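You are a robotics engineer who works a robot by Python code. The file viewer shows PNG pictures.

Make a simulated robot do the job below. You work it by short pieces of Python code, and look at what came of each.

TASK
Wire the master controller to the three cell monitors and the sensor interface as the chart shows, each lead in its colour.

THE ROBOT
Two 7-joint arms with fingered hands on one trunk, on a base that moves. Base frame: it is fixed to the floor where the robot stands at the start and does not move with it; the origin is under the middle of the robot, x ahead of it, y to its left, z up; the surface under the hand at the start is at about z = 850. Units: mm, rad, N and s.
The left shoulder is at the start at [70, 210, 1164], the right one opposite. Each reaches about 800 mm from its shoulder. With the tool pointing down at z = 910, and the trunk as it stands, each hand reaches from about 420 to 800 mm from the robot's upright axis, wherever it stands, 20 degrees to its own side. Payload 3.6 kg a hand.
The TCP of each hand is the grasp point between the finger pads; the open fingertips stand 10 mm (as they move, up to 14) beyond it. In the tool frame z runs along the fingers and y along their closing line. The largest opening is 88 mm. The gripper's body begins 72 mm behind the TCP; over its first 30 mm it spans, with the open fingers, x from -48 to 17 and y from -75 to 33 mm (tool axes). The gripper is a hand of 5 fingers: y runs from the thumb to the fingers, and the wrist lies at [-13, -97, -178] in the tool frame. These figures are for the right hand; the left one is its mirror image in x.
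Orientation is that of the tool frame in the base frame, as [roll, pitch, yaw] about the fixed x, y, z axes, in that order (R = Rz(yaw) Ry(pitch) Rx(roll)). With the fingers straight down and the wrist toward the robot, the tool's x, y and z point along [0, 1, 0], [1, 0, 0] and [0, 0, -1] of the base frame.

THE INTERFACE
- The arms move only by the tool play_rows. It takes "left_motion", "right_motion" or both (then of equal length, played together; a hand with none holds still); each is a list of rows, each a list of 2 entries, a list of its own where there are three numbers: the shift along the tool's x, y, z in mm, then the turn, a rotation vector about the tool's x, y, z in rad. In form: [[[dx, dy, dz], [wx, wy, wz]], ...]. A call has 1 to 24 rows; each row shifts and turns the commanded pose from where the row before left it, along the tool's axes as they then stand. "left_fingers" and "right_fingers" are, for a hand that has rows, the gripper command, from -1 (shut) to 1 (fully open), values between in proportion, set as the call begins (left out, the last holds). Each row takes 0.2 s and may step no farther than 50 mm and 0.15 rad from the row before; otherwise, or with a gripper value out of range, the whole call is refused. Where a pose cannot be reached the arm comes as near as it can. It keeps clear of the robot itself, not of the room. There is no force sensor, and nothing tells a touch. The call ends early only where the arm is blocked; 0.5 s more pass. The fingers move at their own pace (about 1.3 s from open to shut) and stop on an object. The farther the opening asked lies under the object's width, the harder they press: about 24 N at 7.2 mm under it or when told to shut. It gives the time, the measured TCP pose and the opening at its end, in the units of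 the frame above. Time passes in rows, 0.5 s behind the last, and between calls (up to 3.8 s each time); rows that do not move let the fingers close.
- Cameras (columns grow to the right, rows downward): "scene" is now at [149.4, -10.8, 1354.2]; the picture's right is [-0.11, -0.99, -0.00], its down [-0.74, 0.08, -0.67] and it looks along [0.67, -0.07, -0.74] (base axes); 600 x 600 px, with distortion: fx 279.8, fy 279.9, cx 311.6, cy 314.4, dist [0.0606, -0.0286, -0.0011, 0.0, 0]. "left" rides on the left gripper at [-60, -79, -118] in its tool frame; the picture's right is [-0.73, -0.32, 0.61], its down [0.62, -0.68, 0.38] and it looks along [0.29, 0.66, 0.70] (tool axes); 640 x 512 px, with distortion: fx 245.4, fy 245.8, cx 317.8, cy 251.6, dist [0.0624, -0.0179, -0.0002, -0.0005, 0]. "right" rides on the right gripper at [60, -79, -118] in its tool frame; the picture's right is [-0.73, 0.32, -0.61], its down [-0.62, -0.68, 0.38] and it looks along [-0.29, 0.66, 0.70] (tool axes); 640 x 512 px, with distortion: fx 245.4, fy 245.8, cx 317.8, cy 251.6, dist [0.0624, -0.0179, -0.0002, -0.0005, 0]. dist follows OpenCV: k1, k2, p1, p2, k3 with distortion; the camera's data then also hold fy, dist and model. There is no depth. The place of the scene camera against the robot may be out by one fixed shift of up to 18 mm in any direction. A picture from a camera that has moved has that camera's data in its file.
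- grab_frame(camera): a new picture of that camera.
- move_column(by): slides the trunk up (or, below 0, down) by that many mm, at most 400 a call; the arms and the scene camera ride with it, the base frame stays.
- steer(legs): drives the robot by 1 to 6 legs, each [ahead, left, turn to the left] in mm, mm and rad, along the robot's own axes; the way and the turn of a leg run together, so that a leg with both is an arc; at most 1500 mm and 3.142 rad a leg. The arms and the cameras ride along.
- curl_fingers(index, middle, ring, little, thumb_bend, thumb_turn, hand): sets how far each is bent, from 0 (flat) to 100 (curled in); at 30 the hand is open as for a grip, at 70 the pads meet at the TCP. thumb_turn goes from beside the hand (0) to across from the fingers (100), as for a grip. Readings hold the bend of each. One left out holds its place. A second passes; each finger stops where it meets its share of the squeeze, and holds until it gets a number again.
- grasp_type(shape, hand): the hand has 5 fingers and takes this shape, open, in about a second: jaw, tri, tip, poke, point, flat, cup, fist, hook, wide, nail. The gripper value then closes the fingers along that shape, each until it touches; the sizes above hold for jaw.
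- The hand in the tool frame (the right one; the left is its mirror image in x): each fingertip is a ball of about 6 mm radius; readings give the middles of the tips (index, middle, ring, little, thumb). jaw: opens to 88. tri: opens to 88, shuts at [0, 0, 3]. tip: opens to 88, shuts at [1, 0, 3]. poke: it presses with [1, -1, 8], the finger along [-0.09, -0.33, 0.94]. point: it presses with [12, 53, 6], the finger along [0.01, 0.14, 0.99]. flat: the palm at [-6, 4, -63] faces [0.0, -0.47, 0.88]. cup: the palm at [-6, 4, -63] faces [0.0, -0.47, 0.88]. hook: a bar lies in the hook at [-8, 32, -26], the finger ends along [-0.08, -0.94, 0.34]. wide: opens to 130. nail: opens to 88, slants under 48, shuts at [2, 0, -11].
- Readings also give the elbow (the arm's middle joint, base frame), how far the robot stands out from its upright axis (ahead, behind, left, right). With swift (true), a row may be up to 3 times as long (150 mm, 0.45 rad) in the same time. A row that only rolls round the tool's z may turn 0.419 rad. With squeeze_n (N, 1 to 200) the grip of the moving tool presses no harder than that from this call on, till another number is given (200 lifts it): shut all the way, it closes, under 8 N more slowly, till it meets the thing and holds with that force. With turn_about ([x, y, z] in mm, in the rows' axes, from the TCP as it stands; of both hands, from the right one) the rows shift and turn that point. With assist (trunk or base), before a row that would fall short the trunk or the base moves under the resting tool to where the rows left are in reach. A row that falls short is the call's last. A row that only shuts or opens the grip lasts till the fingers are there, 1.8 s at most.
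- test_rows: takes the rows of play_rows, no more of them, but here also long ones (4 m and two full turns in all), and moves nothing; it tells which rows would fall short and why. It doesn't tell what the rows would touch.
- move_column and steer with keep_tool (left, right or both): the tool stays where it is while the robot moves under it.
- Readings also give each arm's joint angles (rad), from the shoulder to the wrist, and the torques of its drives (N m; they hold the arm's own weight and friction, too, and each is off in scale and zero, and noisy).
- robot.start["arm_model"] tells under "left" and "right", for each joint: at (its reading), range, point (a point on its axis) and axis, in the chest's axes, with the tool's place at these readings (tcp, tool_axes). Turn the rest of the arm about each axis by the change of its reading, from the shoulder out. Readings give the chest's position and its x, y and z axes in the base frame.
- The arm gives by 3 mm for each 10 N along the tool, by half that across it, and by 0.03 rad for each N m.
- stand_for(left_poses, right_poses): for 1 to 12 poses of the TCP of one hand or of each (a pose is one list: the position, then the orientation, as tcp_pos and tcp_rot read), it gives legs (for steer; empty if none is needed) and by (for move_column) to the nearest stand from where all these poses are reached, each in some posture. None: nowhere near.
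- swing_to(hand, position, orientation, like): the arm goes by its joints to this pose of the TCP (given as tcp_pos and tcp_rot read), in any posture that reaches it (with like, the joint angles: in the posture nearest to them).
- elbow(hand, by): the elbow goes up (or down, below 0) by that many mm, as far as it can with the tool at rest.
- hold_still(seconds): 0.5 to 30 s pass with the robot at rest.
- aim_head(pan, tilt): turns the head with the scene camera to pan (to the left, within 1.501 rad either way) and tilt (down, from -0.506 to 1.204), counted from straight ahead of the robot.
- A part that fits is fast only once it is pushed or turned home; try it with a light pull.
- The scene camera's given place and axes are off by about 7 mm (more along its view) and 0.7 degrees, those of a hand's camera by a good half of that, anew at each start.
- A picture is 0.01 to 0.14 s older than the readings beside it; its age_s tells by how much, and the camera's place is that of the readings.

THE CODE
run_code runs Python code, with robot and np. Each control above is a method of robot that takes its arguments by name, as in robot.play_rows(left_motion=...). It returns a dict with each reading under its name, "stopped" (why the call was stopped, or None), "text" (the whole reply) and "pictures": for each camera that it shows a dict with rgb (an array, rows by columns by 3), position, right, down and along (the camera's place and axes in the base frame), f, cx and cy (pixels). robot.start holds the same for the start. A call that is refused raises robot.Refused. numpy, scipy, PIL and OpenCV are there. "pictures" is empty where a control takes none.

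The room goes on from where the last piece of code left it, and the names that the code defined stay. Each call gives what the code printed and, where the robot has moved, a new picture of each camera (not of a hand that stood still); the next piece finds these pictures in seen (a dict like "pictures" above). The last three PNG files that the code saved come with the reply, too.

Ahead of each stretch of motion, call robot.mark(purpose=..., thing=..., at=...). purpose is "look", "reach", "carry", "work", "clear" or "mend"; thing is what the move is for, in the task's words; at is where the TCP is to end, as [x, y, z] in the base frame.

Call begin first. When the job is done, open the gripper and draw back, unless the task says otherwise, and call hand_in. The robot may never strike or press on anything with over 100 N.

Request:
begin()

```text
The code runs in /workdir/runs/start0.
clock: 0.0
left_tcp_pos: [546.6, 158.7, 1128.1]
left_tcp_rot: [-3.138, -0.001, 1.572]
left_finger_gap: 88.0
left_shape: jaw
left_bend: [30.0, 30.0, 30.0, 30.0, 30.0, 97.0]
left_fingertips: [[-5.1, 48.9, 2.6], [8.1, 50.1, 2.9], [23.3, 49.6, -0.3], [35.3, 48.0, -16.2], [0.2, -49.7, 0.4]]
left_joint angles: [1.965, 0.801, -1.609, 1.859, 1.337, -1.412, 1.082]
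left_joint torques: [11.98, -0.8, 4.97, -1.14, -0.35, 0.2, 0.09]
left_elbow: [287.6, 410.8, 1252.1]
right_tcp_pos: [487.6, -292.2, 1141.8]
right_tcp_rot: [-3.14, 0.0, 1.571]
right_finger_gap: 87.6
right_shape: jaw
right_bend: [30.0, 30.0, 30.0, 30.0, 30.0, 97.0]
right_fingertips: [[4.4, 49.0, 1.6], [-8.8, 50.0, 2.9], [-23.5, 49.1, 0.1], [-36.0, 47.9, -15.9], [-0.6, -49.4, 1.4]]
right_joint angles: [-0.202, 2.217, 0.393, 2.025, 1.752, -0.908, 0.787]
right_joint torques: [7.21, 7.45, 5.59, -3.05, -0.22, 0.39, 0.08]
right_elbow: [133.5, -449.6, 1348.9]
trunk travel left (down, up): [-700.0, 240.0]
robot x, y, heading: [-0.4, -0.2, -0.0]
stands out: [610.0, 267.0, 474.0, 528.0]
chest position: [1.8, -0.2, 1163.8]
chest axes: [[1.0, 0.0, -0.0025], [0.0, 1.0, 0.0004], [0.0025, -0.0004, 1.0]]
head pan, tilt: [-0.106, 0.834]
at 0 s; pictures: scene, right, left
```

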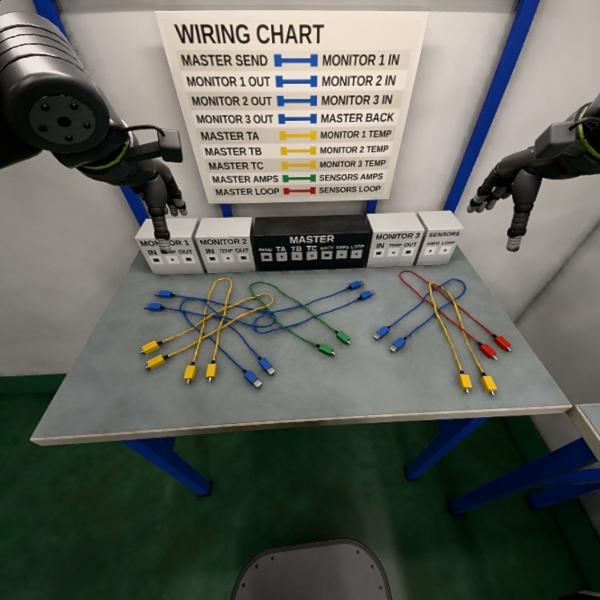

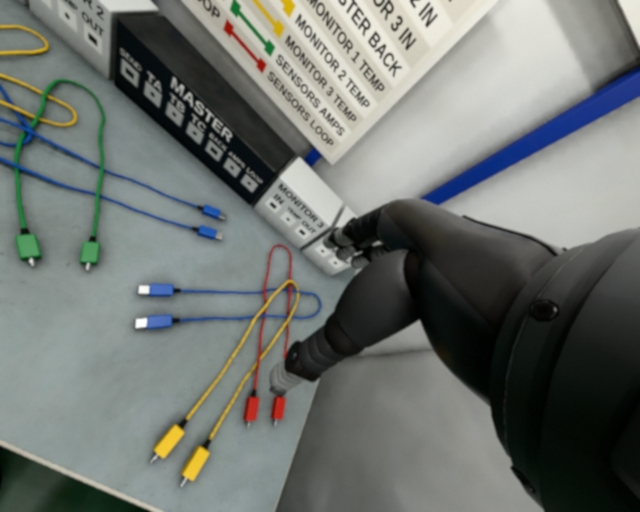

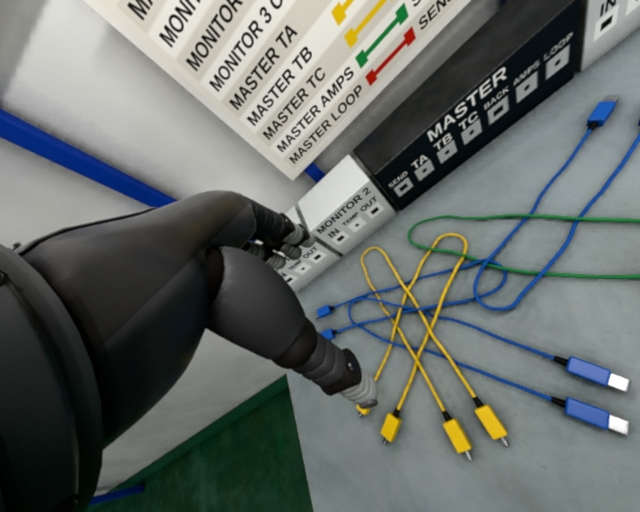

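```python
import numpy as np, cv2, json, os
from PIL import Image
print(os.getcwd())
print(robot.start.keys())
P=robot.start['pictures']
for k,v in P.items():
    print(k,{a:(b if a!='rgb' else b.shape) for a,b in v.items()})
print(json.dumps(robot.start['arm_model'],default=lambda x:np.asarray(x).tolist()))
def crop(img,x0,y0,x1,y1,s,name):
    im=Image.fromarray(np.asarray(img).astype(np.uint8)).crop((x0,y0,x1,y1)).resize(((x1-x0)*s,(y1-y0)*s),Image.BICUBIC)
    im.save(name)
crop(P['scene']['rgb'],120,190,480,290,4,'a.png')
crop(P['scene']['rgb'],120,260,380,410,5,'b.png')
crop(P['scene']['rgb'],330,250,540,410,5,'c.png')
```

```text
/workdir/runs/start0
dict_keys(['stopped', 'text', 'clock', 'left_tcp_pos', 'left_tcp_rot', 'left_finger_gap', 'left_shape', 'left_bend', 'left_fingertips', 'left_joint angles', 'left_joint torques', 'left_elbow', 'right_tcp_pos', 'right_tcp_rot', 'right_finger_gap', 'right_shape', 'right_bend', 'right_fingertips', 'right_joint angles', 'right_joint torques', 'right_elbow', 'trunk travel left (down, up)', 'robot x, y, heading', 'stands out', 'chest position', 'chest axes', 'head pan, tilt', 'pictures', 'arm_model'])
scene {'position': array([ 149.4,  -10.8, 1354.2]), 'right': array([-1.069e-01, -9.943e-01, -1.000e-04]), 'down': array([-0.7381,  0.0794, -0.67  ]), 'along': array([ 0.6662, -0.0716, -0.7423]), 'f': 279.8, 'cx': 311.6, 'cy': 314.4, 'fy': 279.9, 'dist': array([ 0.0606, -0.0286, -0.0011,  0.    ,  0.    ]), 'model': 'radial', 'age_s': 0.023, 'rgb': (600, 600, 3)}
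right {'position': array([ 408.8, -232. , 1258.1]), 'right': array([ 0.3231, -0.7266,  0.6063]), 'down': array([-0.6826, -0.6227, -0.3826]), 'along': array([ 0.6555, -0.2902, -0.6972]), 'f': 245.4, 'cx': 317.8, 'cy': 251.6, 'fy': 245.8, 'dist': array([ 0.0624, -0.0179, -0.0002, -0.0005,  0.    ]), 'model': 'radial', 'age_s': 0.045, 'rgb': (512, 640, 3)}
left {'position': array([ 467.5,   99. , 1246.2]), 'right': array([-0.3236, -0.7249, -0.6081]), 'down': array([-0.6824,  0.624 , -0.3806]), 'along': array([ 0.6554,  0.2919, -0.6966]), 'f': 245.4, 'cx': 317.8, 'cy': 251.6, 'fy': 245.8, 'dist': array([ 0.0624, -0.0179, -0.0002, -0.0005,  0.    ]), 'model': 'radial', 'age_s': 0.048, 'rgb': (512, 640, 3)}
{"left": {"at": [1.96524, 0.80041, -1.60972, 1.85912, 1.33727, -1.41249, 1.08176], "range": [[-1.15192, 2.96706], [-0.40143, 2.56563], [-2.56563, 2.56563], [0.03491, 2.51327], [-2.86234, 2.86234], [-1.41372, 1.41372], [-3.00197, 3.00197]], "point": [[67.1, 142.8, 0.3], [67.1, 210.7, 0.2], [126.2, 276.8, 25.0], [283.8, 410.6, 89.8], [350.8, 343.7, 113.8], [443.0, 171.2, 144.5], [476.2, 171.2, 100.7]], "axis": [[0.0, -1.0, 0.0004], [-0.3866, 0.0003, 0.9222], [-0.6423, -0.7177, -0.269], [0.3606, 0.0268, -0.9323], [-0.4657, 0.8712, -0.1551], [-0.7027, -0.4707, -0.5335], [-0.6045, -0.0004, 0.7966]], "slides": [false, false, false, false, false, false, false], "tcp": [540.5, 158.6, -33.0], "tool_axes": [[-0.001, 1.0, -0.0003], [1.0, 0.001, 0.0034], [0.0034, -0.0003, -1.0]]}, "right": {"at": [-0.20228, 2.21727, 0.3934, 2.02511, 1.75161, -0.9067, 0.78697], "range": [[-1.15192, 2.96706], [-0.40143, 2.56563], [-2.56563, 2.56563], [0.03491, 2.51327], [-2.86234, 2.86234], [-1.41372, 1.41372], [-3.00197, 3.00197]], "point": [[67.1, -141.9, 0.4], [67.1, -209.9, 0.4], [78.1, -283.3, 54.7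], [131.9, -448.0, 185.0], [223.4, -413.9, 187.5], [384.9, -303.4, 156.9], [418.1, -303.5, 113.1]], "axis": [[0.0, -1.0, 0.0004], [-0.9801, 0.0001, 0.1985], [0.1196, -0.798, 0.5906], [-0.2294, 0.5566, 0.7985], [0.8155, 0.5578, -0.1546], [0.564, -0.7058, 0.4287], [0.605, -0.0002, -0.7962]], "slides": [false, false, false, false, false, false, false], "tcp": [482.4, -290.9, -20.6], "tool_axes": [[-0.0001, 1.0, -0.0003], [1.0, 0.0001, 0.004], [0.004, -0.0003, -1.0]]}}
at 0 s; pictures: a.png, b.png, c.png
```

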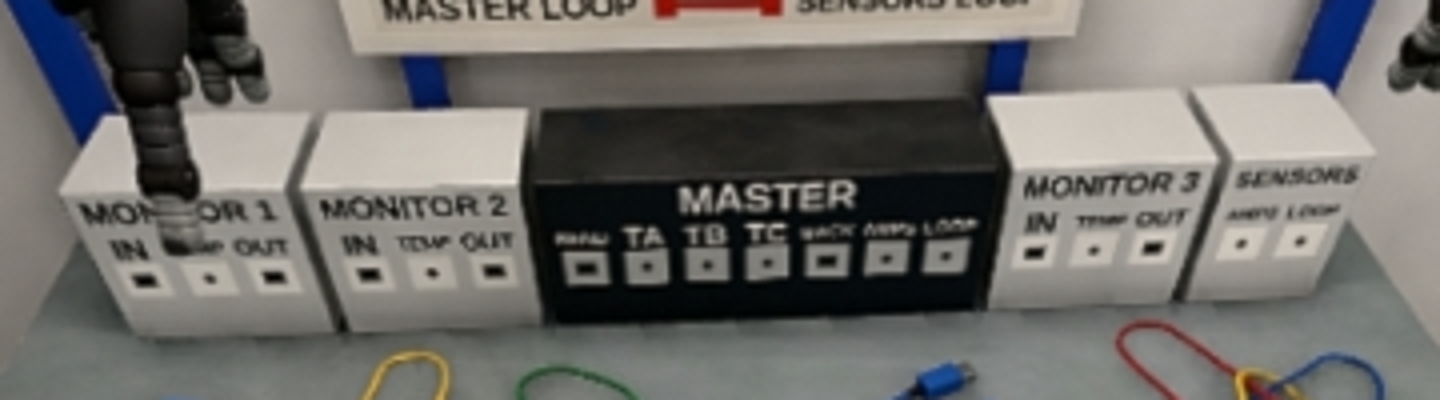

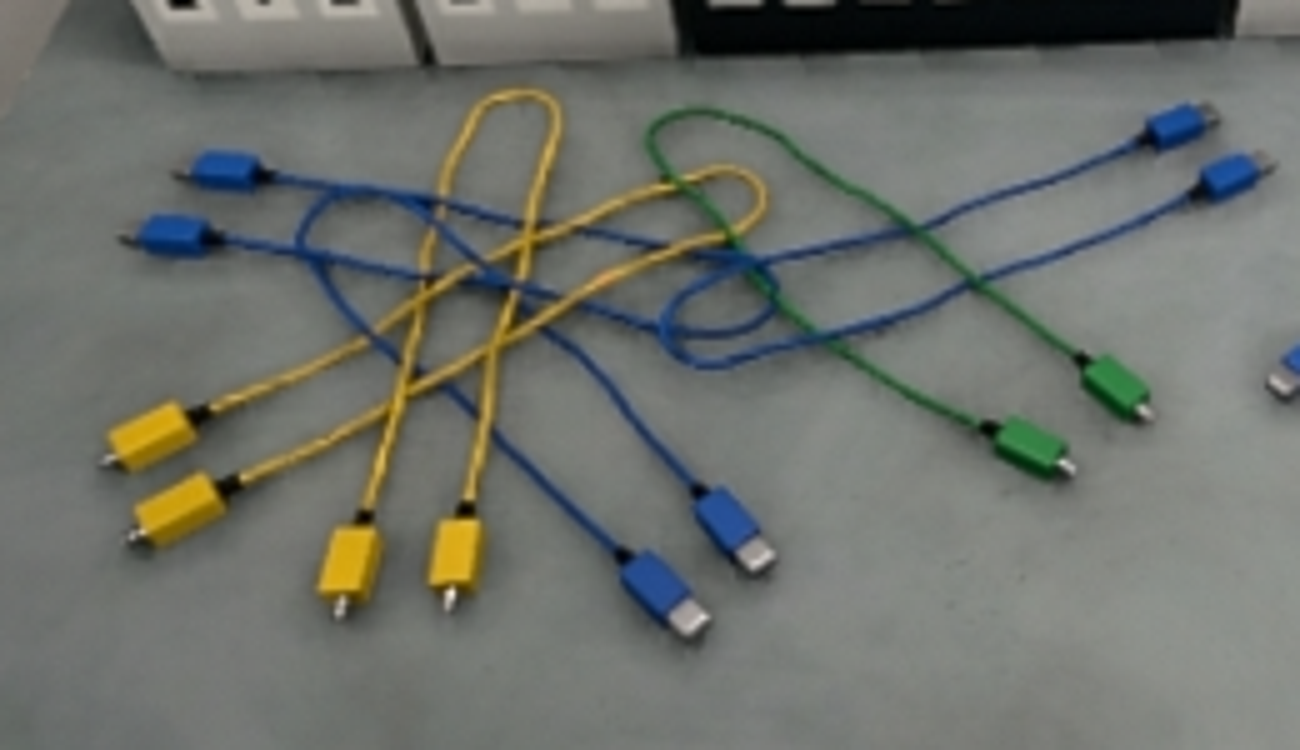

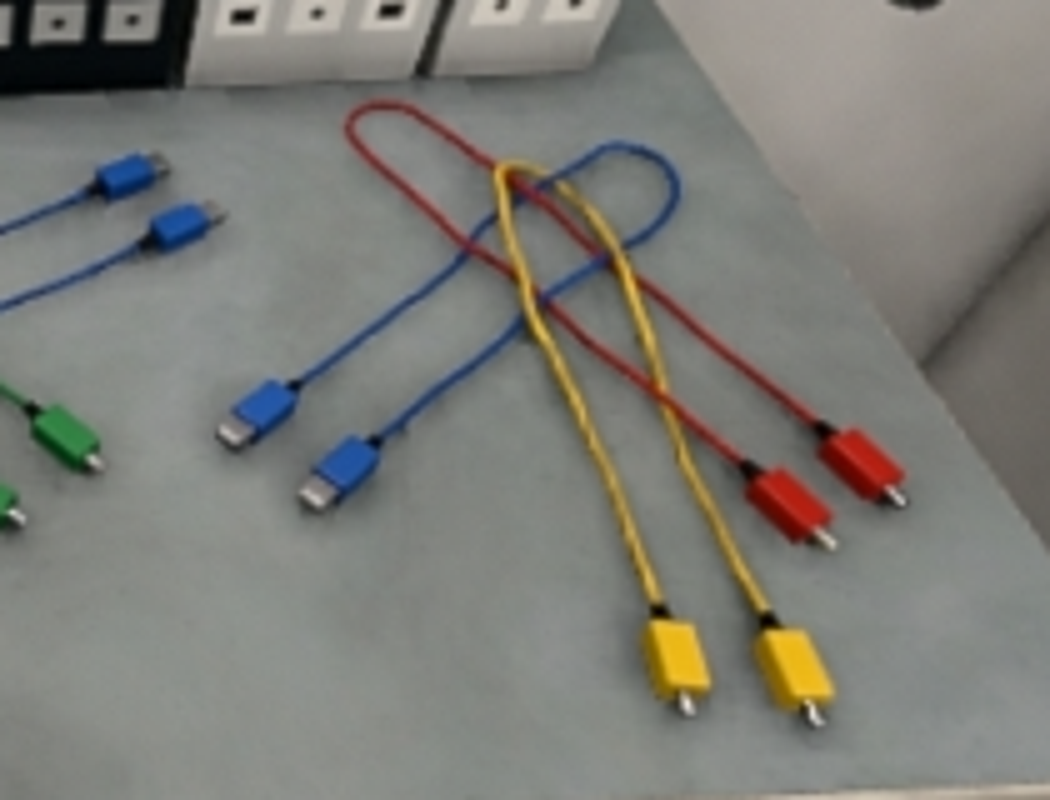

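```python
from scipy.spatial.transform import Rotation as Rot
np.set_printoptions(precision=1,suppress=True,linewidth=160)
def KD(c):
    K=np.array([[c['f'],0,c['cx']],[0,c.get('fy',c['f']),c['cy']],[0,0,1.]]);return K,np.array(c['dist'],float)
def camR(c):
    R=np.array([c['right'],c['down'],c['along']],float).T
    u,s,vt=np.linalg.svd(R);return u@vt
def ray(c,u,v):
    K,D=KD(c)
    p=cv2.undistortPointsIter(np.array([[[u,v]]],float),K,D,None,None,(3,100,1e-9))[0,0]
    d=camR(c)@np.array([p[0],p[1],1.]);return np.array(c['position'],float),d/np.linalg.norm(d)
def onz(c,u,v,z):
    o,d=ray(c,u,v);return o+d*(z-o[2])/d[2]
def onx(c,u,v,x):
    o,d=ray(c,u,v);return o+d*(x-o[0])/d[0]
def proj(c,X):
    X=np.atleast_2d(np.array(X,float));K,D=KD(c)
    q=(X-np.array(c['position']))@camR(c)
    p,_=cv2.projectPoints(q,np.zeros(3),np.zeros(3),K,D);return p[:,0,:]
def tri(obs):
    A=np.zeros((3,3));b=np.zeros(3);rs=[]
    for c,u,v in obs:
        o,d=ray(c,u,v);M=np.eye(3)-np.outer(d,d);A+=M;b+=M@o;rs.append((o,M))
    X=np.linalg.solve(A,b);return X,[round(float(np.linalg.norm(M@(X-o))),1) for o,M in rs]
def zoom(c,x0,y0,x1,y1,s,name,marks=None,grid=10,gam=1.0):
    img=c['rgb'] if isinstance(c,dict) else c
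    x0,y0,x1,y1=[int(v) for v in (x0,y0,x1,y1)]
    a=np.asarray(img).astype(np.uint8)
    if gam!=1.0: a=(255*(a/255.)**gam).astype(np.uint8)
    im=Image.fromarray(a).crop((x0,y0,x1,y1)).resize(((x1-x0)*s,(y1-y0)*s),Image.BICUBIC)
    a=np.array(im)
    if grid:
        for x in range((x0//grid+1)*grid,x1,grid):
            X=int((x-x0+.5)*s);cv2.line(a,(X,0),(X,6),(255,0,255),1)
            if x%(2*grid)==0: cv2.putText(a,str(x),(X-12,18),0,.4,(255,0,255),1)
        for y in range((y0//grid+1)*grid,y1,grid):
            Y=int((y-y0+.5)*s);cv2.line(a,(0,Y),(6,Y),(255,0,255),1)
            if y%(2*grid)==0: cv2.putText(a,str(y),(8,Y+4),0,.4,(255,0,255),1)
    if marks is not None:
        for m in marks:
            X=int(round((m[0]-x0+.5)*s));Y=int(round((m[1]-y0+.5)*s));cv2.drawMarker(a,(X,Y),(255,0,255),cv2.MARKER_CROSS,9,1)
    if name: Image.fromarray(a).save(name)
    return a
S0,L0,R0=P['scene'],P['left'],P['right']
zoom(L0,270,0,640,300,4,'a.png');zoom(R0,0,0,380,290,4,'b.png');zoom(L0,300,220,640,480,4,'c.png')
```

```text
at 0 s; pictures: a.png, b.png, c.png
```

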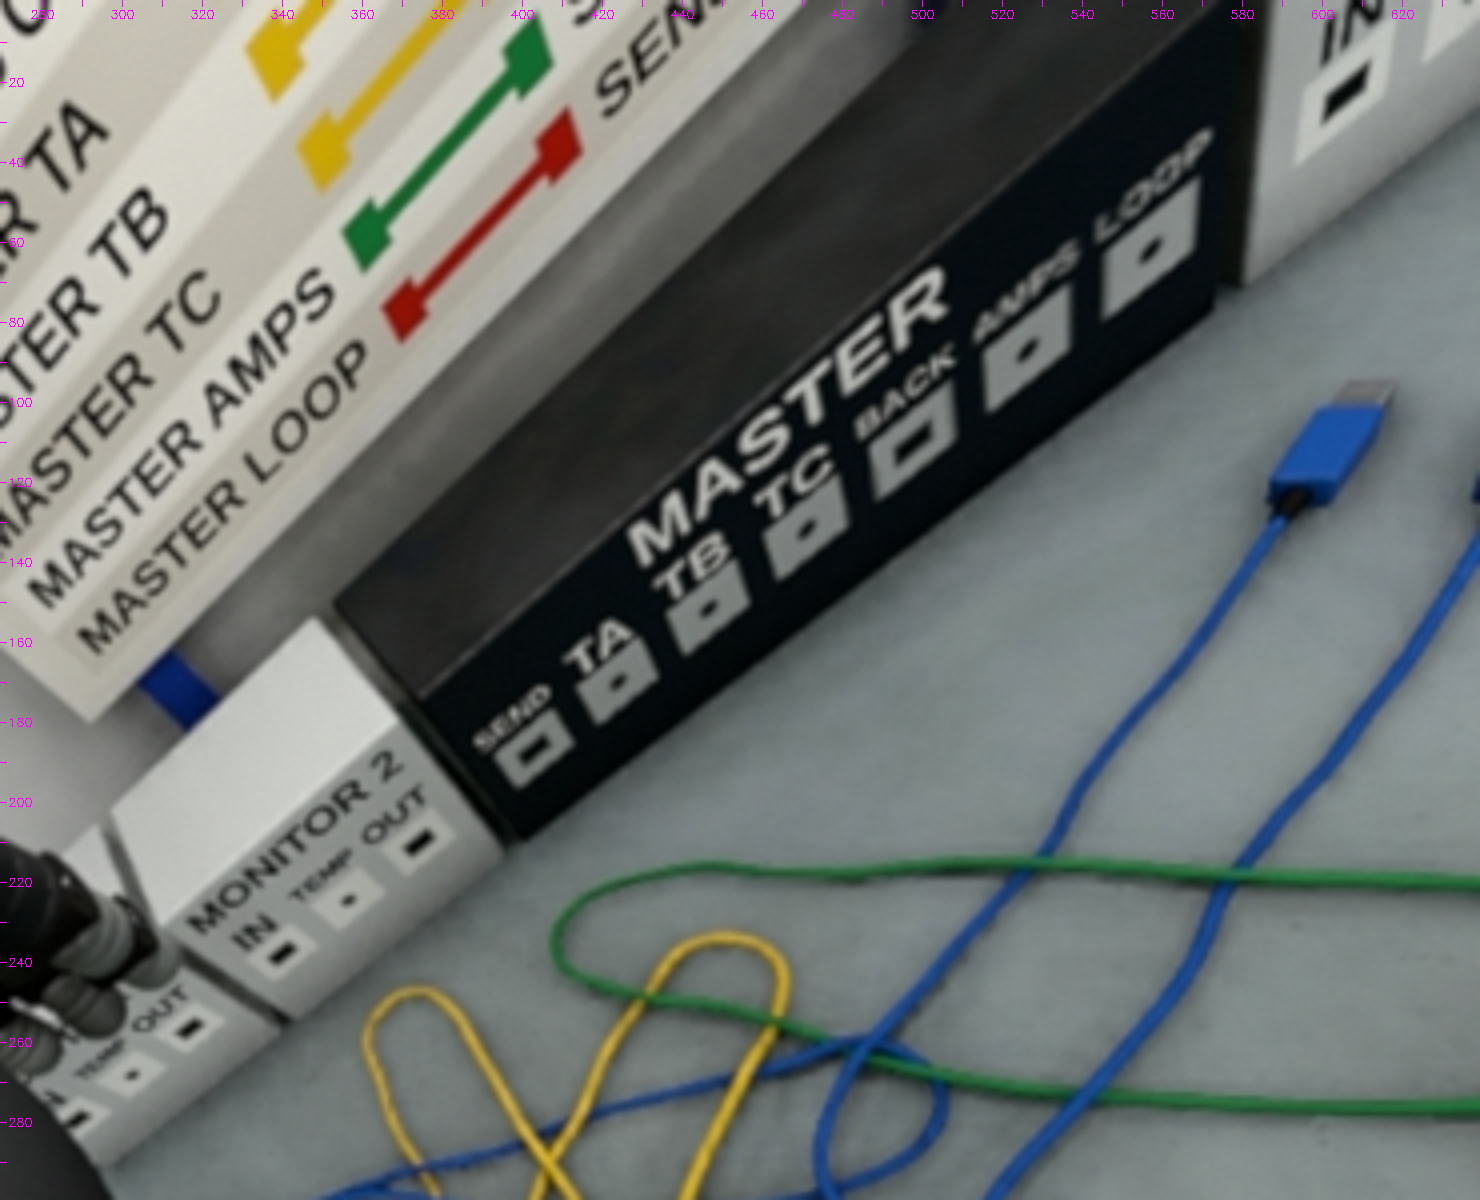

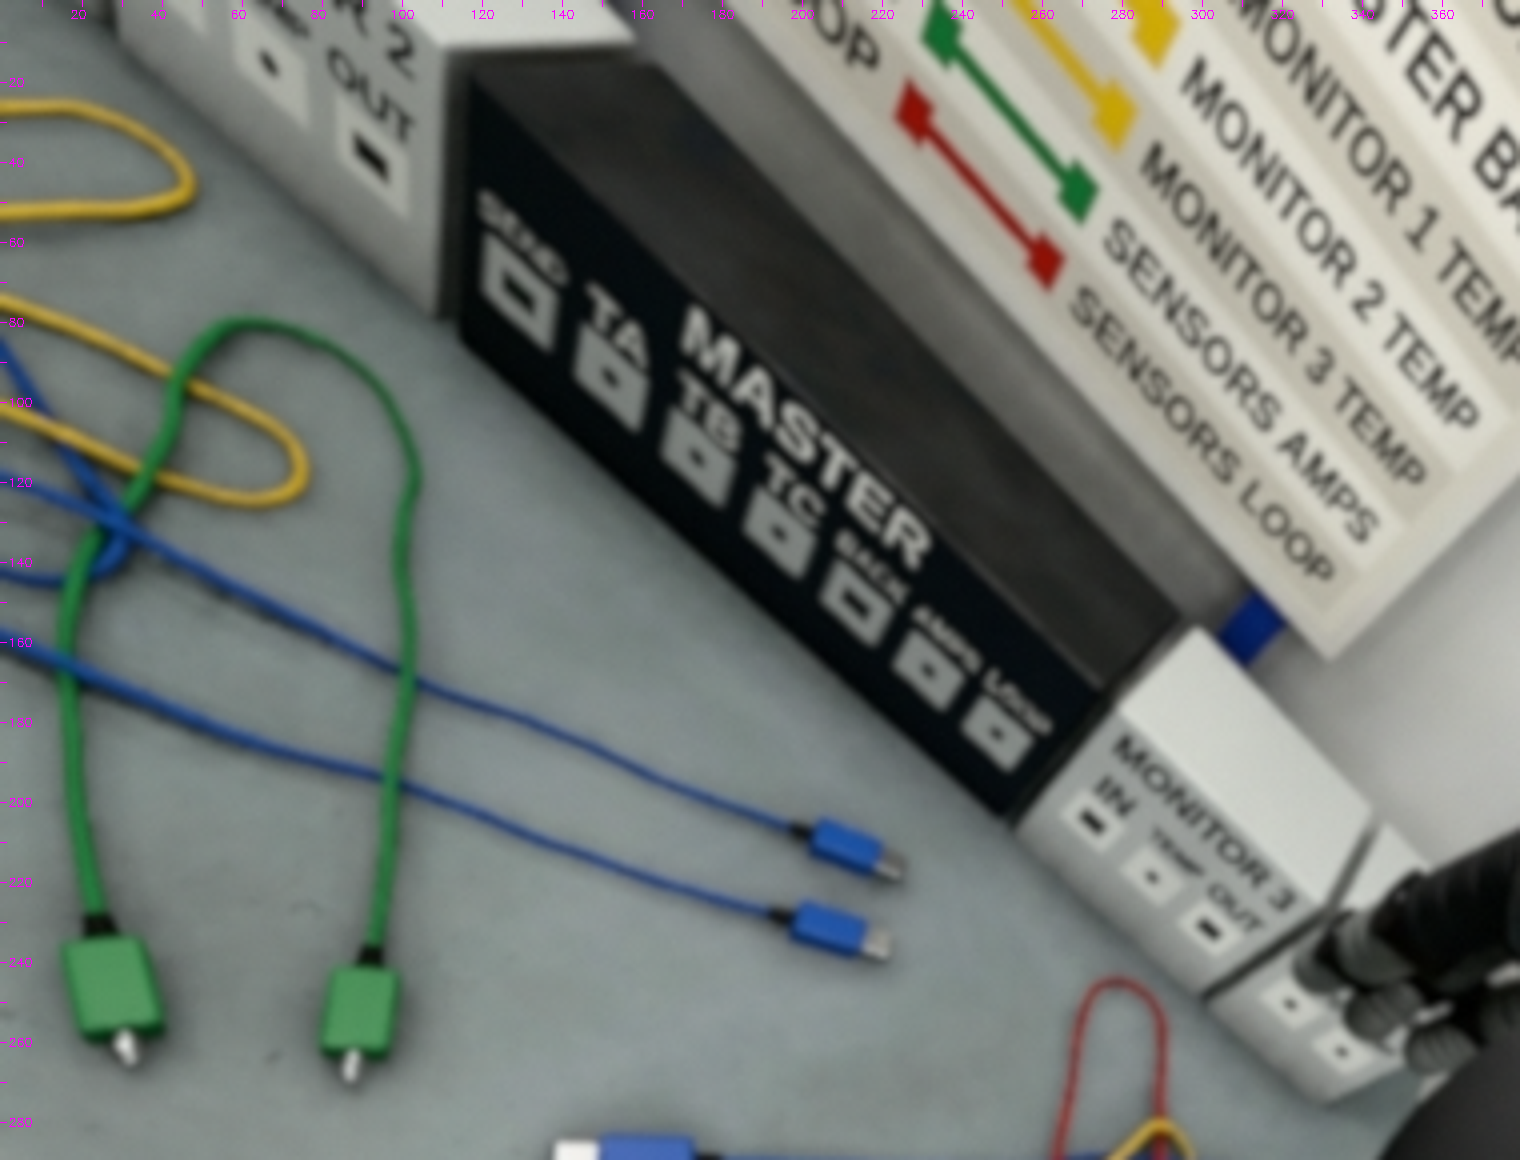

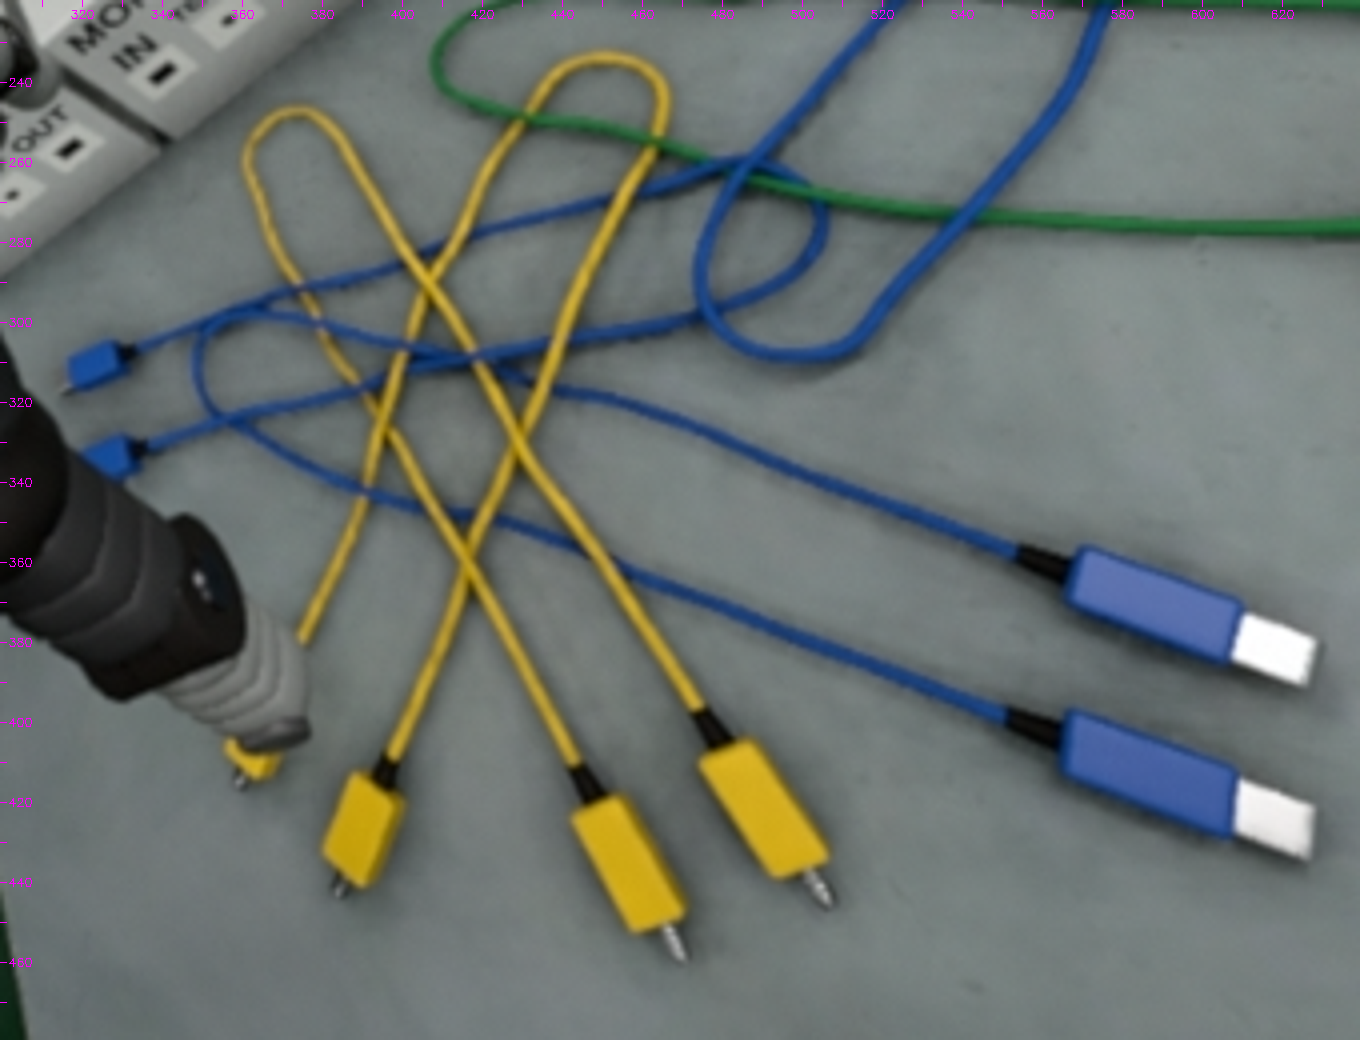

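```python
def darkc(c,u,v,r=2.5,it=4):
    g=cv2.cvtColor(np.asarray(c['rgb']).astype(np.uint8),cv2.COLOR_RGB2GRAY).astype(np.float32)
    for _ in range(it):
        n=int(np.ceil(r))*8+1
        xs=np.linspace(-r,r,n);X,Y=np.meshgrid(xs,xs)
        p=cv2.remap(g,(u+X).astype(np.float32),(v+Y).astype(np.float32),cv2.INTER_CUBIC)
        m=X**2+Y**2<=r*r
        lo=p[m].min();hi=np.percentile(p[m],85)
        w=np.clip((lo+0.6*(hi-lo))-p,0,None)*m
        u+=float((w*X).sum()/w.sum());v+=float((w*Y).sum()/w.sum())
    return u,v
names=['M1IN','M1T','M1OUT','M2IN','M2T','M2OUT','SEND','TA','TB','TC','BACK','AMPS','LOOP','M3IN','M3T','M3OUT','SAMPS','SLOOP']
flat={'M1IN','M1OUT','M2IN','M2OUT','SEND','BACK','M3IN','M3OUT'}
sc=dict(zip(names,[(145,280),(210,279),(274,277),(369,274),(432,272),(494,270),(587,268),(647,266),(707,265),(767,263),(827,261),(886,259),(946,256),(1035,252),(1094,250),(1153,247),(1242,244),(1301,241)]))
sc={k:(120+x/4-.5,190+y/4-.5) for k,(x,y) in sc.items()}
lc={'M1T':(133,1075),'M1OUT':(190,1029),'M2IN':(283,955),'M2T':(349,901),'M2OUT':(419,845),'SEND':(535,750),'TA':(618,683),'TB':(709,609),'TC':(807,529),'BACK':(913,443),'AMPS':(1028,350),'LOOP':(1151,251),'M3IN':(1346,93)}
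lc={k:(270+x/4-.5,y/4-.5) for k,(x,y) in lc.items()}
rc={'M2T':(269,63),'M2OUT':(372,157),'SEND':(519,293),'TA':(611,378),'TB':(698,458),'TC':(779,533),'BACK':(857,603),'AMPS':(929,670),'LOOP':(997,733),'M3IN':(1093,822),'M3T':(1153,876),'M3OUT':(1209,929),'SAMPS':(1291,1003),'SLOOP':(1342,1052)}
rc={k:(x/4-.5,y/4-.5) for k,(x,y) in rc.items()}
obs0={}
for nm,c,d in (('S',S0,sc),('L',L0,lc),('R',R0,rc)):
    for k,(u,v) in d.items():
        r=(3.2 if k in flat else 2.2) if nm=='S' else (4 if k in flat else 2.5)
        uu,vv=darkc(c,u,v,r);obs0[(nm,k)]=(uu,vv)
        if np.hypot(uu-u,vv-v)>.6: print('moved',nm,k,u,v,uu,vv)
C={'S':S0,'L':L0,'R':R0}
for k in names:
    o=[(C[n],*obs0[(n,k)]) for n in 'SLR' if (n,k) in obs0]
    o2=[(C[n],*obs0[(n,k)]) for n in 'LR' if (n,k) in obs0]
    print(k,tri(o) if len(o)>1 else None,tri(o2) if len(o2)>1 else None)
```

```text
M1IN None None
M1T (array([778.3, 284.2, 907.6]), [2.0, 2.0]) None
M1OUT (array([779.8, 246.1, 904.8]), [2.1, 2.1]) None
M2IN (array([782.5, 187.6, 900.3]), [2.1, 2.1]) None
M2T (array([783.2, 147.6, 896.8]), [2.5, 1.9, 1.8]) (array([785.3, 150.1, 893.5]), [0.8, 0.8])
M2OUT (array([780.7, 106.8, 897.7]), [2.2, 1.7, 1.7]) (array([782.1, 108.6, 895.3]), [0.9, 0.9])
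SEND (array([777.7,  46. , 898. ]), [2.0, 1.6, 1.7]) (array([778.7,  47.4, 896.5]), [1.1, 1.1])
TA (array([775.1,   5.6, 898.9]), [2.0, 1.7, 1.7]) (array([775.9,   6.9, 897.8]), [1.3, 1.3])
TB (array([772.9, -34.6, 899.3]), [2.1, 1.9, 1.7]) (array([773.4, -33.4, 898.9]), [1.4, 1.4])
TC (array([770.6, -74.8, 900. ]), [2.2, 2.0, 1.8]) (array([770.9, -73.6, 899.9]), [1.5, 1.5])
BACK (array([ 768.2, -114.8,  900.7]), [2.4, 2.2, 1.9]) (array([ 768.4, -113.5,  901. ]), [1.6, 1.6])
AMPS (array([ 766. , -154.6,  901.2]), [2.8, 2.5, 2.1]) (array([ 766.1, -153.1,  901.9]), [1.8, 1.8])
LOOP (array([ 763.6, -194.3,  902.1]), [3.1, 2.7, 2.4]) (array([ 763.6, -192.5,  903.1]), [1.9, 1.9])
M3IN (array([ 760.5, -253.7,  902.5]), [3.7, 3.1, 2.8]) (array([ 760.1, -251.3,  904.4]), [2.1, 2.1])
M3T (array([ 744.6, -289.5,  912.9]), [2.2, 2.2]) None
M3OUT (array([ 741.1, -326.9,  914.5]), [2.7, 2.7]) None
SAMPS (array([ 736.2, -383.2,  916.7]), [3.3, 3.3]) None
SLOOP (array([ 734.7, -421.4,  916.2]), [3.7, 3.7]) None
at 0 s; pictures: none, as the robot has not moved
```

```python
zoom(L0,430,340,640,470,7,'a.png');zoom(R0,120,230,340,500,5,'b.png');zoom(S0,140,0,440,215,4,'c.png',grid=0)
```

```text
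at 0 s; pictures: a.png, b.png, c.png
```

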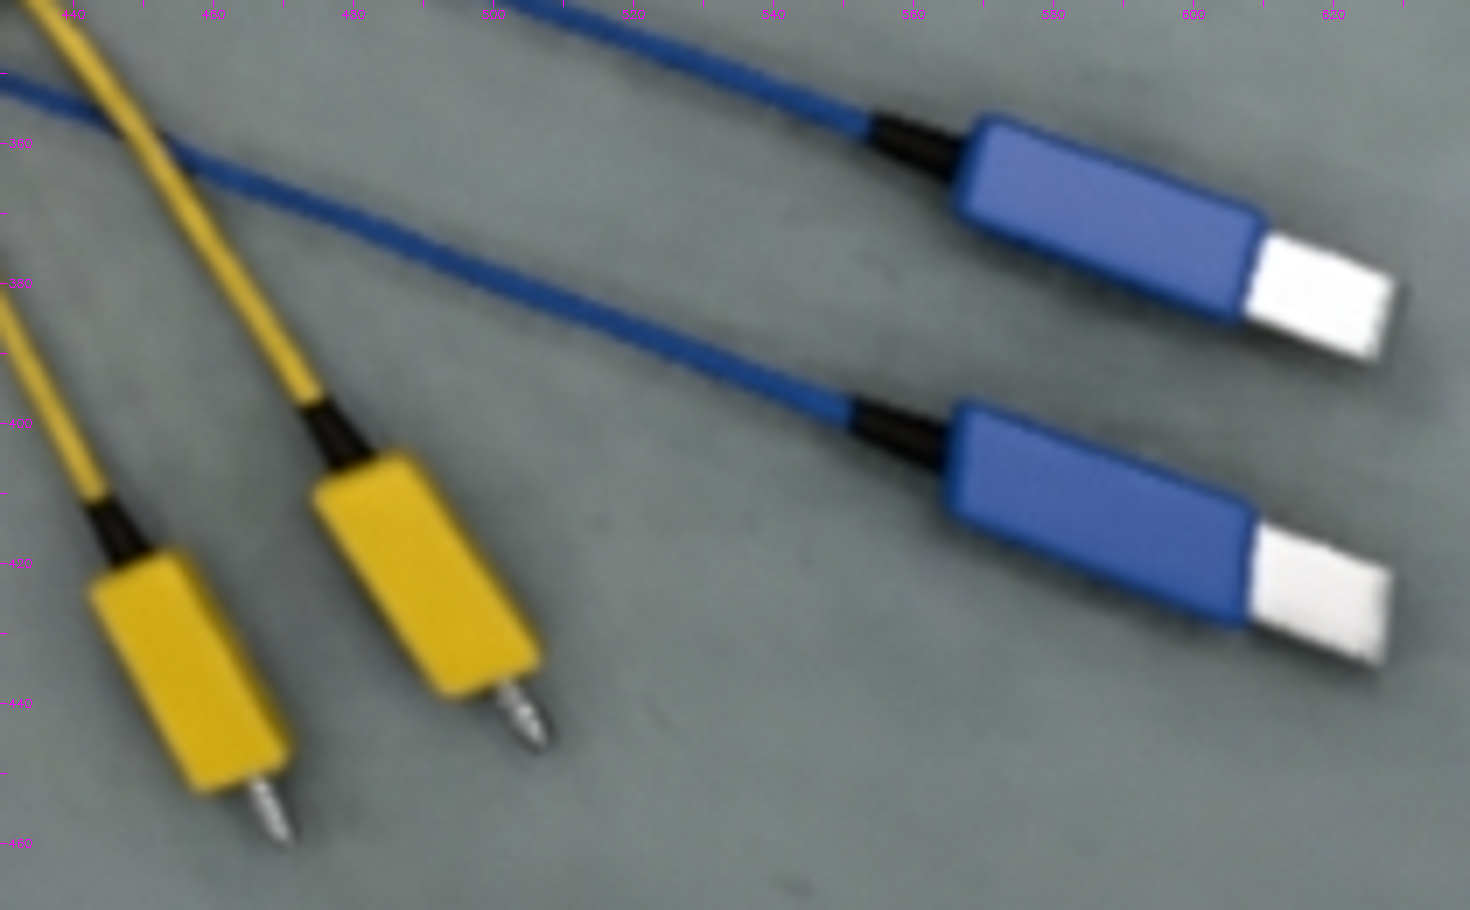

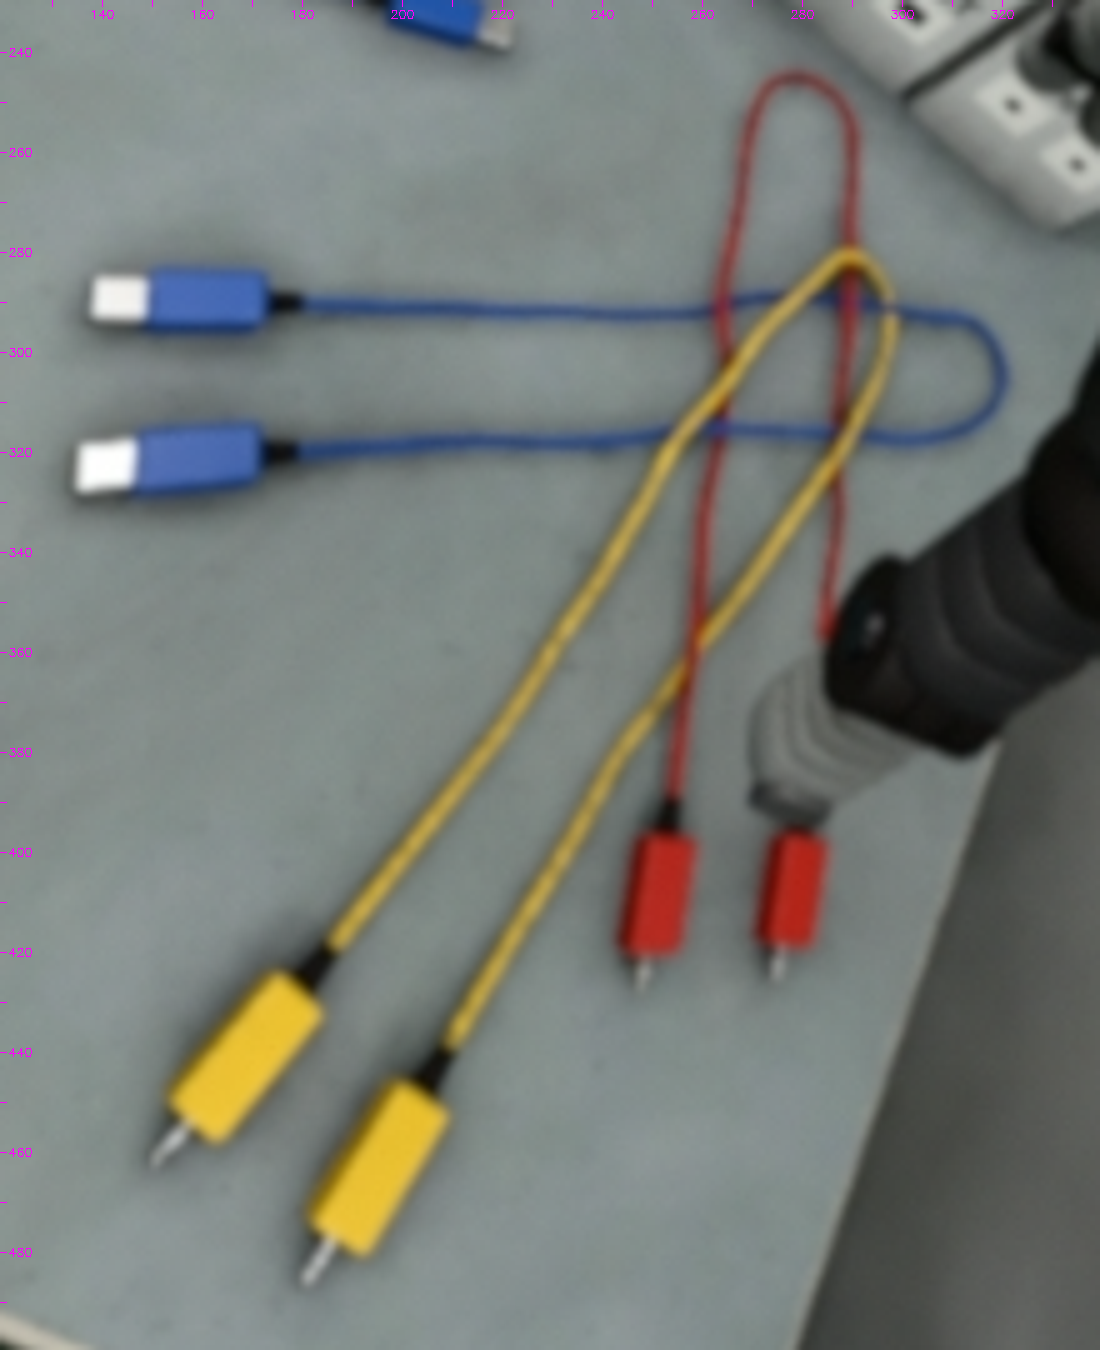

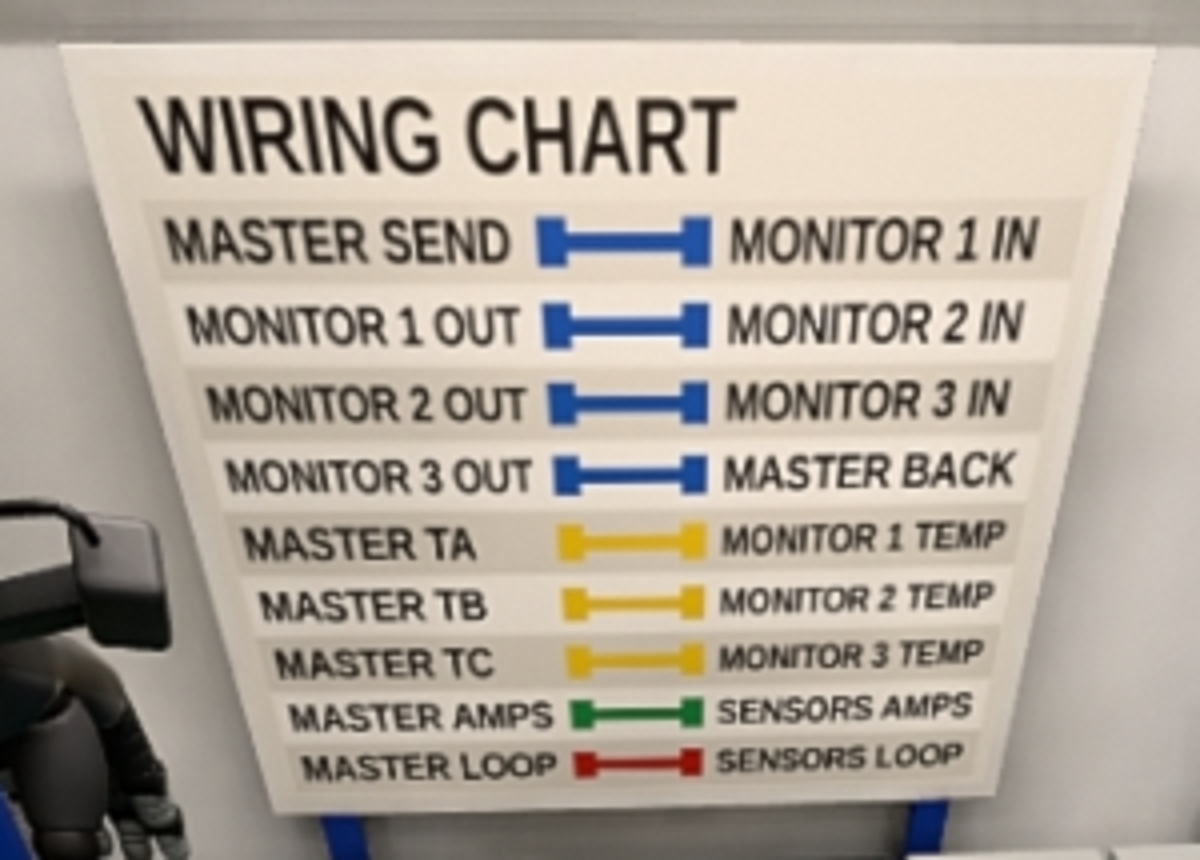

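```python
from scipy.optimize import least_squares
from scipy import ndimage as ndi
def colmask(c,col):
    h=cv2.cvtColor(np.asarray(c['rgb']).astype(np.uint8),cv2.COLOR_RGB2HSV).astype(int)
    H,S,V=h[...,0],h[...,1],h[...,2]
    if col=='b': return (H>98)&(H<125)&(S>85)&(V>55)
    if col=='y': return (H>15)&(H<35)&(S>120)&(V>70)
    if col=='g': return (H>50)&(H<85)&(S>85)&(V>55)
    if col=='r': return ((H<10)|(H>170))&(S>120)&(V>60)
def blobs(c,col,k=5):
    m=colmask(c,col).astype(np.uint8)
    m=cv2.morphologyEx(m,cv2.MORPH_OPEN,cv2.getStructuringElement(cv2.MORPH_ELLIPSE,(k,k)))
    n,l,st,ce=cv2.connectedComponentsWithStats(m)
    return [(ce[i],st[i,4]) for i in range(1,n) if st[i,4]>30]
B={}
for n in 'SLR':
    for col in 'bygr':
        for ce,a in blobs(C[n],col,5 if n=='S' else 7):
            X=onz(C[n],*ce,856)
            if 380<X[0]<770 and -520<X[1]<400 and a<1500:
                print(n,col,ce,a,X);B.setdefault(n,[]).append((col,ce,X))
# sizes
def Lp(x,y):return (430+x/7-.5,340+y/7-.5)
for nm,pts,z in (('yellow',[(310,490),(405,450),(543,662),(445,703)],862),('pin',[(503,682),(545,745)],856),('blue',[(958,397),(1262,512),(1243,632),(945,508)],860),('shell',[(1260,521),(1392,572),(1383,662),(1250,612)],857)):
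    q=np.array([onz(L0,*Lp(*p),z) for p in pts]);print(nm,np.linalg.norm(q-np.roll(q,1,0),axis=1))
```

```text
S b [355.  284.8] 72 [ 689.  -184.3  856. ]
S b [164.4 293.9] 100 [705.5 303.8 856. ]
S b [365.5 294.8] 80 [ 648.9 -203.   856. ]
S b [154.  306.8] 97 [661.6 317.5 856. ]
S b [265.3 312.3] 36 [615.3  51.5 856. ]
S b [253.4 325.6] 34 [576.1  78.5 856. ]
S b [383.3 330.8] 91 [ 529.2 -215.3  856. ]
S b [399.6 342.3] 95 [ 494.  -241.5  856. ]
S b [264.4 363.3] 107 [471.5  52.8 856. ]
S b [250.1 376.4] 122 [444.4  80.7 856. ]
S y [202.1 322.2] 33 [599.5 196.5 856. ]
S y [150.2 346.8] 158 [540.3 294.4 856. ]
S y [155.5 361.4] 173 [501.2 273.7 856. ]
S y [210.9 370.2] 146 [467.3 159.4 856. ]
S y [189.9 371.9] 158 [468.1 200.2 856. ]
S y [464.4 381.2] 175 [ 390.5 -335.8  856. ]
S y [487.7 383.1] 182 [ 382.3 -377.7  856. ]
S g [342.5 335.9] 78 [ 524.6 -120.7  856. ]
S g [325.5 348.2] 84 [495.4 -78.1 856. ]
S r [501.5 342.1] 140 [ 472.1 -457.7  856. ]
S r [486.9 350.4] 148 [ 454.8 -416.   856. ]
L b [602.  111.6] 428 [ 692.2 -184.7  856. ]
L b [637.3 139.2] 33 [ 635.1 -167.1  856. ]
L b [487.2 259.7] 78 [612.2  37.4 856. ]
L b [364.  296.6] 48 [675.9 218.5 856. ]
L b [477.  297.5] 68 [577.8  80.7 856. ]
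L b [351.  301.6] 48 [683.3 245.1 856. ]
L b [323.6 311.2] 143 [702.1 305.9 856. ]
L b [408.1 309.1] 63 [614.7 165.8 856. ]
L b [360. 325.] 33 [637.4 249.8 856. ]
L b [327.2 334. ] 124 [659.2 316.5 856. ]
L b [587.7 370.9] 819 [467.6  52.6 856. ]
L b [586.6 412.9] 890 [440.7  80.5 856. ]
L y [429. 326.] 33 [578.5 154.7 856. ]
L y [416.5 360. ] 80 [549.7 196.7 856. ]
L y [490.4 421.8] 627 [462.5 161.2 856. ]
L y [364. 411.] 47 [528.2 304.8 856. ]
L y [390.2 427.1] 390 [498.  276.7 856. ]
L y [456.9 435.4] 575 [463.6 202.4 856. ]
R b [ 26.6 129.3] 247 [614.8  43.3 856. ]
R b [  5. 161.] 59 [565.1  17.6 856. ]
R b [210.7 211.3] 201 [ 690.  -176.6  856. ]
R b [206.4 231.8] 215 [ 650.9 -195.6  856. ]
R b [161.5 289.6] 318 [ 533.5 -207.9  856. ]
R b [159.8 321.3] 347 [ 498.6 -234.2  856. ]
R y [168.5 440.4] 538 [ 397.7 -330.2  856. ]
R y [195.  462.4] 524 [ 389.9 -372.1  856. ]
R g [ 17.4 149.5] 57 [585.6  24.7 856. ]
R g [ 27.3 245.7] 532 [499.  -73.2 856. ]
R g [ 89.7 252.1] 397 [ 527.2 -115.9  856. ]
R r [251.1 408.1] 300 [ 462.3 -409.8  856. ]
R r [277.9 407.4] 262 [ 479.4 -450.7  856. ]
yellow [28.5 16.4 28.1 15.8]
pin [7.9 7.9]
blue [15.  28.4 15.2 27.8]
shell [11.4 11.4 10.9 11.5]
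at 0 s; pictures: none, as the robot has not moved
```

```python
def adj(c,p):
    d=dict(c);R=camR(c)@Rot.from_rotvec(p[3:6]).as_matrix()
    d['position']=np.array(c['position'])+camR(c)@p[:3];d['right'],d['down'],d['along']=R.T;return d
pl={'b1':('b',[689,-184],'SLR'),'b2':('b',[649,-203],'SR'),'b3':('b',[705,304],'SL'),'b5':('b',[529,-215],'SR'),'b6':('b',[494,-241],'SR'),'b7':('b',[471,53],'SL'),'b8':('b',[444,80],'SL'),
'y2':('y',[501,274],'SL'),'y3':('y',[467,159],'SL'),'y4':('y',[468,200],'SL'),'y5':('y',[390,-336],'SR'),'y6':('y',[382,-378],'SR'),'g1':('g',[525,-120],'SR'),'g2':('g',[495,-78],'SR'),'r1':('r',[472,-458],'SR'),'r2':('r',[455,-416],'SR')}
for k,(col,xy,cs) in pl.items():
    for n in cs:
        b=min([b for b in B[n] if b[0]==col],key=lambda b:np.linalg.norm(b[2][:2]-xy));obs0[(n,k)]=tuple(b[1])
pk=list(pl)
def unpack(x):
    cams={n:adj(C[n],x[6*i:6*i+6]) for i,n in enumerate('SLR')}
    zs,zp=x[18:20];pts={}
    for i,k in enumerate(names): pts[k]=np.r_[x[20+2*i:22+2*i],zs]
    o=20+36
    for i,k in enumerate(pk): pts[k]=np.r_[x[o+2*i:o+2*i+2],zp+(0 if k[0]=='b' else 2)]
    return cams,pts
def res(x):
    cams,pts=unpack(x);r=[]
    for (n,k),uv in obs0.items(): r+=list((proj(cams[n],pts[k])[0]-uv)/(0.2 if k in names else .6))
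    r+=list(x[:3]/10)+list(x[3:6]/.008)
    for i in (6,12): r+=list(x[i:i+3]/2.5)+list(x[i+3:i+6]/.005)
    r.append((np.linalg.norm(pts['M1IN']-pts['M1T'])-np.linalg.norm(pts['M1T']-pts['M1OUT']))/.3)
    return np.array(r)
x0=np.r_[np.zeros(18),900,855,np.concatenate([onz(S0,*obs0[('S',k)],900)[:2] for k in names]),np.concatenate([pl[k][1] for k in pk])]
s=least_squares(res,x0,x_scale='jac',loss='soft_l1')
cams0,pts0=unpack(s.x)
print(s.cost,len(s.fun),s.x[:18].reshape(3,6)*[1,1,1,1000,1000,1000])
for k in pts0: print(k,pts0[k])
print(np.linalg.norm(np.diff([pts0[k] for k in names],axis=0),axis=1))
cs,cl,cr=[cams0[n] for n in 'SLR']
print('chart bl',tri([(cs,140+272/4-.5,813/4-.5),(cl,270+90/4-.5,722/4-.5)]))
print('chart br',tri([(cs,140+995/4-.5,796/4-.5),(cr,1330/4-.5,661/4-.5)]))
print('M2 top fr',tri([(cs,120+527/4-.5,190+183/4-.5),(cl,270+400/4-.5,718/4-.5),(cr,444/4-.5,47/4-.5)]))
print('M2 top br',tri([(cs,120+527/4-.5,190+110/4-.5),(cl,270+316/4-.5,618/4-.5),(cr,634/4-.5,40/4-.5)]))
print('M2 bot fr',tri([(cs,120+541/4-.5,190+324/4-.5),(cl,270+503/4-.5,850/4-.5),(cr,436/4-.5,318/4-.5)]))
for uv in [(31,439),(572,405),(140,250),(462,250)]: print(onz(cs,*uv,850))
```

```text
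11.307416572932643 175 [[-5.  -8.1  3.9 -8.5 -0.5 -7.5]
 [ 1.5  0.4  4.   0.5 -2.7  3.1]
 [ 1.2  0.  -6.7  2.3  1.  -0.4]]
M1IN [785.2 329.4 901.3]
M1T [784.2 289.5 901.3]
M1OUT [782.7 249.7 901.3]
M2IN [780.4 189.7 901.3]
M2T [778.8 149.5 901.3]
M2OUT [777.2 109.6 901.3]
SEND [774.9  49.5 901.3]
TA [773.3   9.6 901.3]
TB [771.6 -30.3 901.3]
TC [770.1 -70.3 901.3]
BACK [ 768.6 -110.3  901.3]
AMPS [ 767.1 -150.2  901.3]
LOOP [ 765.6 -190.3  901.3]
M3IN [ 763.1 -250.   901.3]
M3T [ 761.5 -290.1  901.3]
M3OUT [ 759.9 -329.7  901.3]
SAMPS [ 757.8 -389.9  901.3]
SLOOP [ 756.  -429.8  901.3]
b1 [ 687.6 -175.5  861.8]
b2 [ 647.7 -194.5  861.8]
b3 [699.2 303.2 861.8]
b5 [ 530.2 -207.1  861.8]
b6 [ 495.4 -233.4  861.8]
b7 [470.   55.5 861.8]
b8 [443.7  82.8 861.8]
y2 [499.5 273.3 863.8]
y3 [465.1 160.9 863.8]
y4 [466.1 201.  863.8]
y5 [ 394.7 -328.6  863.8]
y6 [ 386.9 -370.3  863.8]
g1 [ 523.4 -115.2  863.8]
g2 [495.1 -72.9 863.8]
r1 [ 476.  -448.3  863.8]
r2 [ 458.9 -407.6  863.8]
[39.9 39.9 60.  40.2 39.9 60.2 39.9 40.  40.  40.  39.9 40.1 59.8 40.1 39.7 60.2 39.9]
chart bl (array([885.9, 187.9, 997.3]), [0.7, 0.7])
chart br (array([ 875. , -288.9,  992.8]), [0.1, 0.1])
M2 top fr (array([775.3,  81. , 966.6]), [3.0, 2.4, 0.7])
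M2 top br (array([863.6,  80.8, 965.4]), [0.5, 0.3, 0.1])
M2 bot fr (array([779.7,  85.1, 854.1]), [1.4, 1.9, 0.9])
[370.9 445.9 850. ]
[ 336.2 -509.7  850. ]
[906.8 423.9 850. ]
[ 817.4 -527.7  850. ]
at 0 s; pictures: none, as the robot has not moved
```

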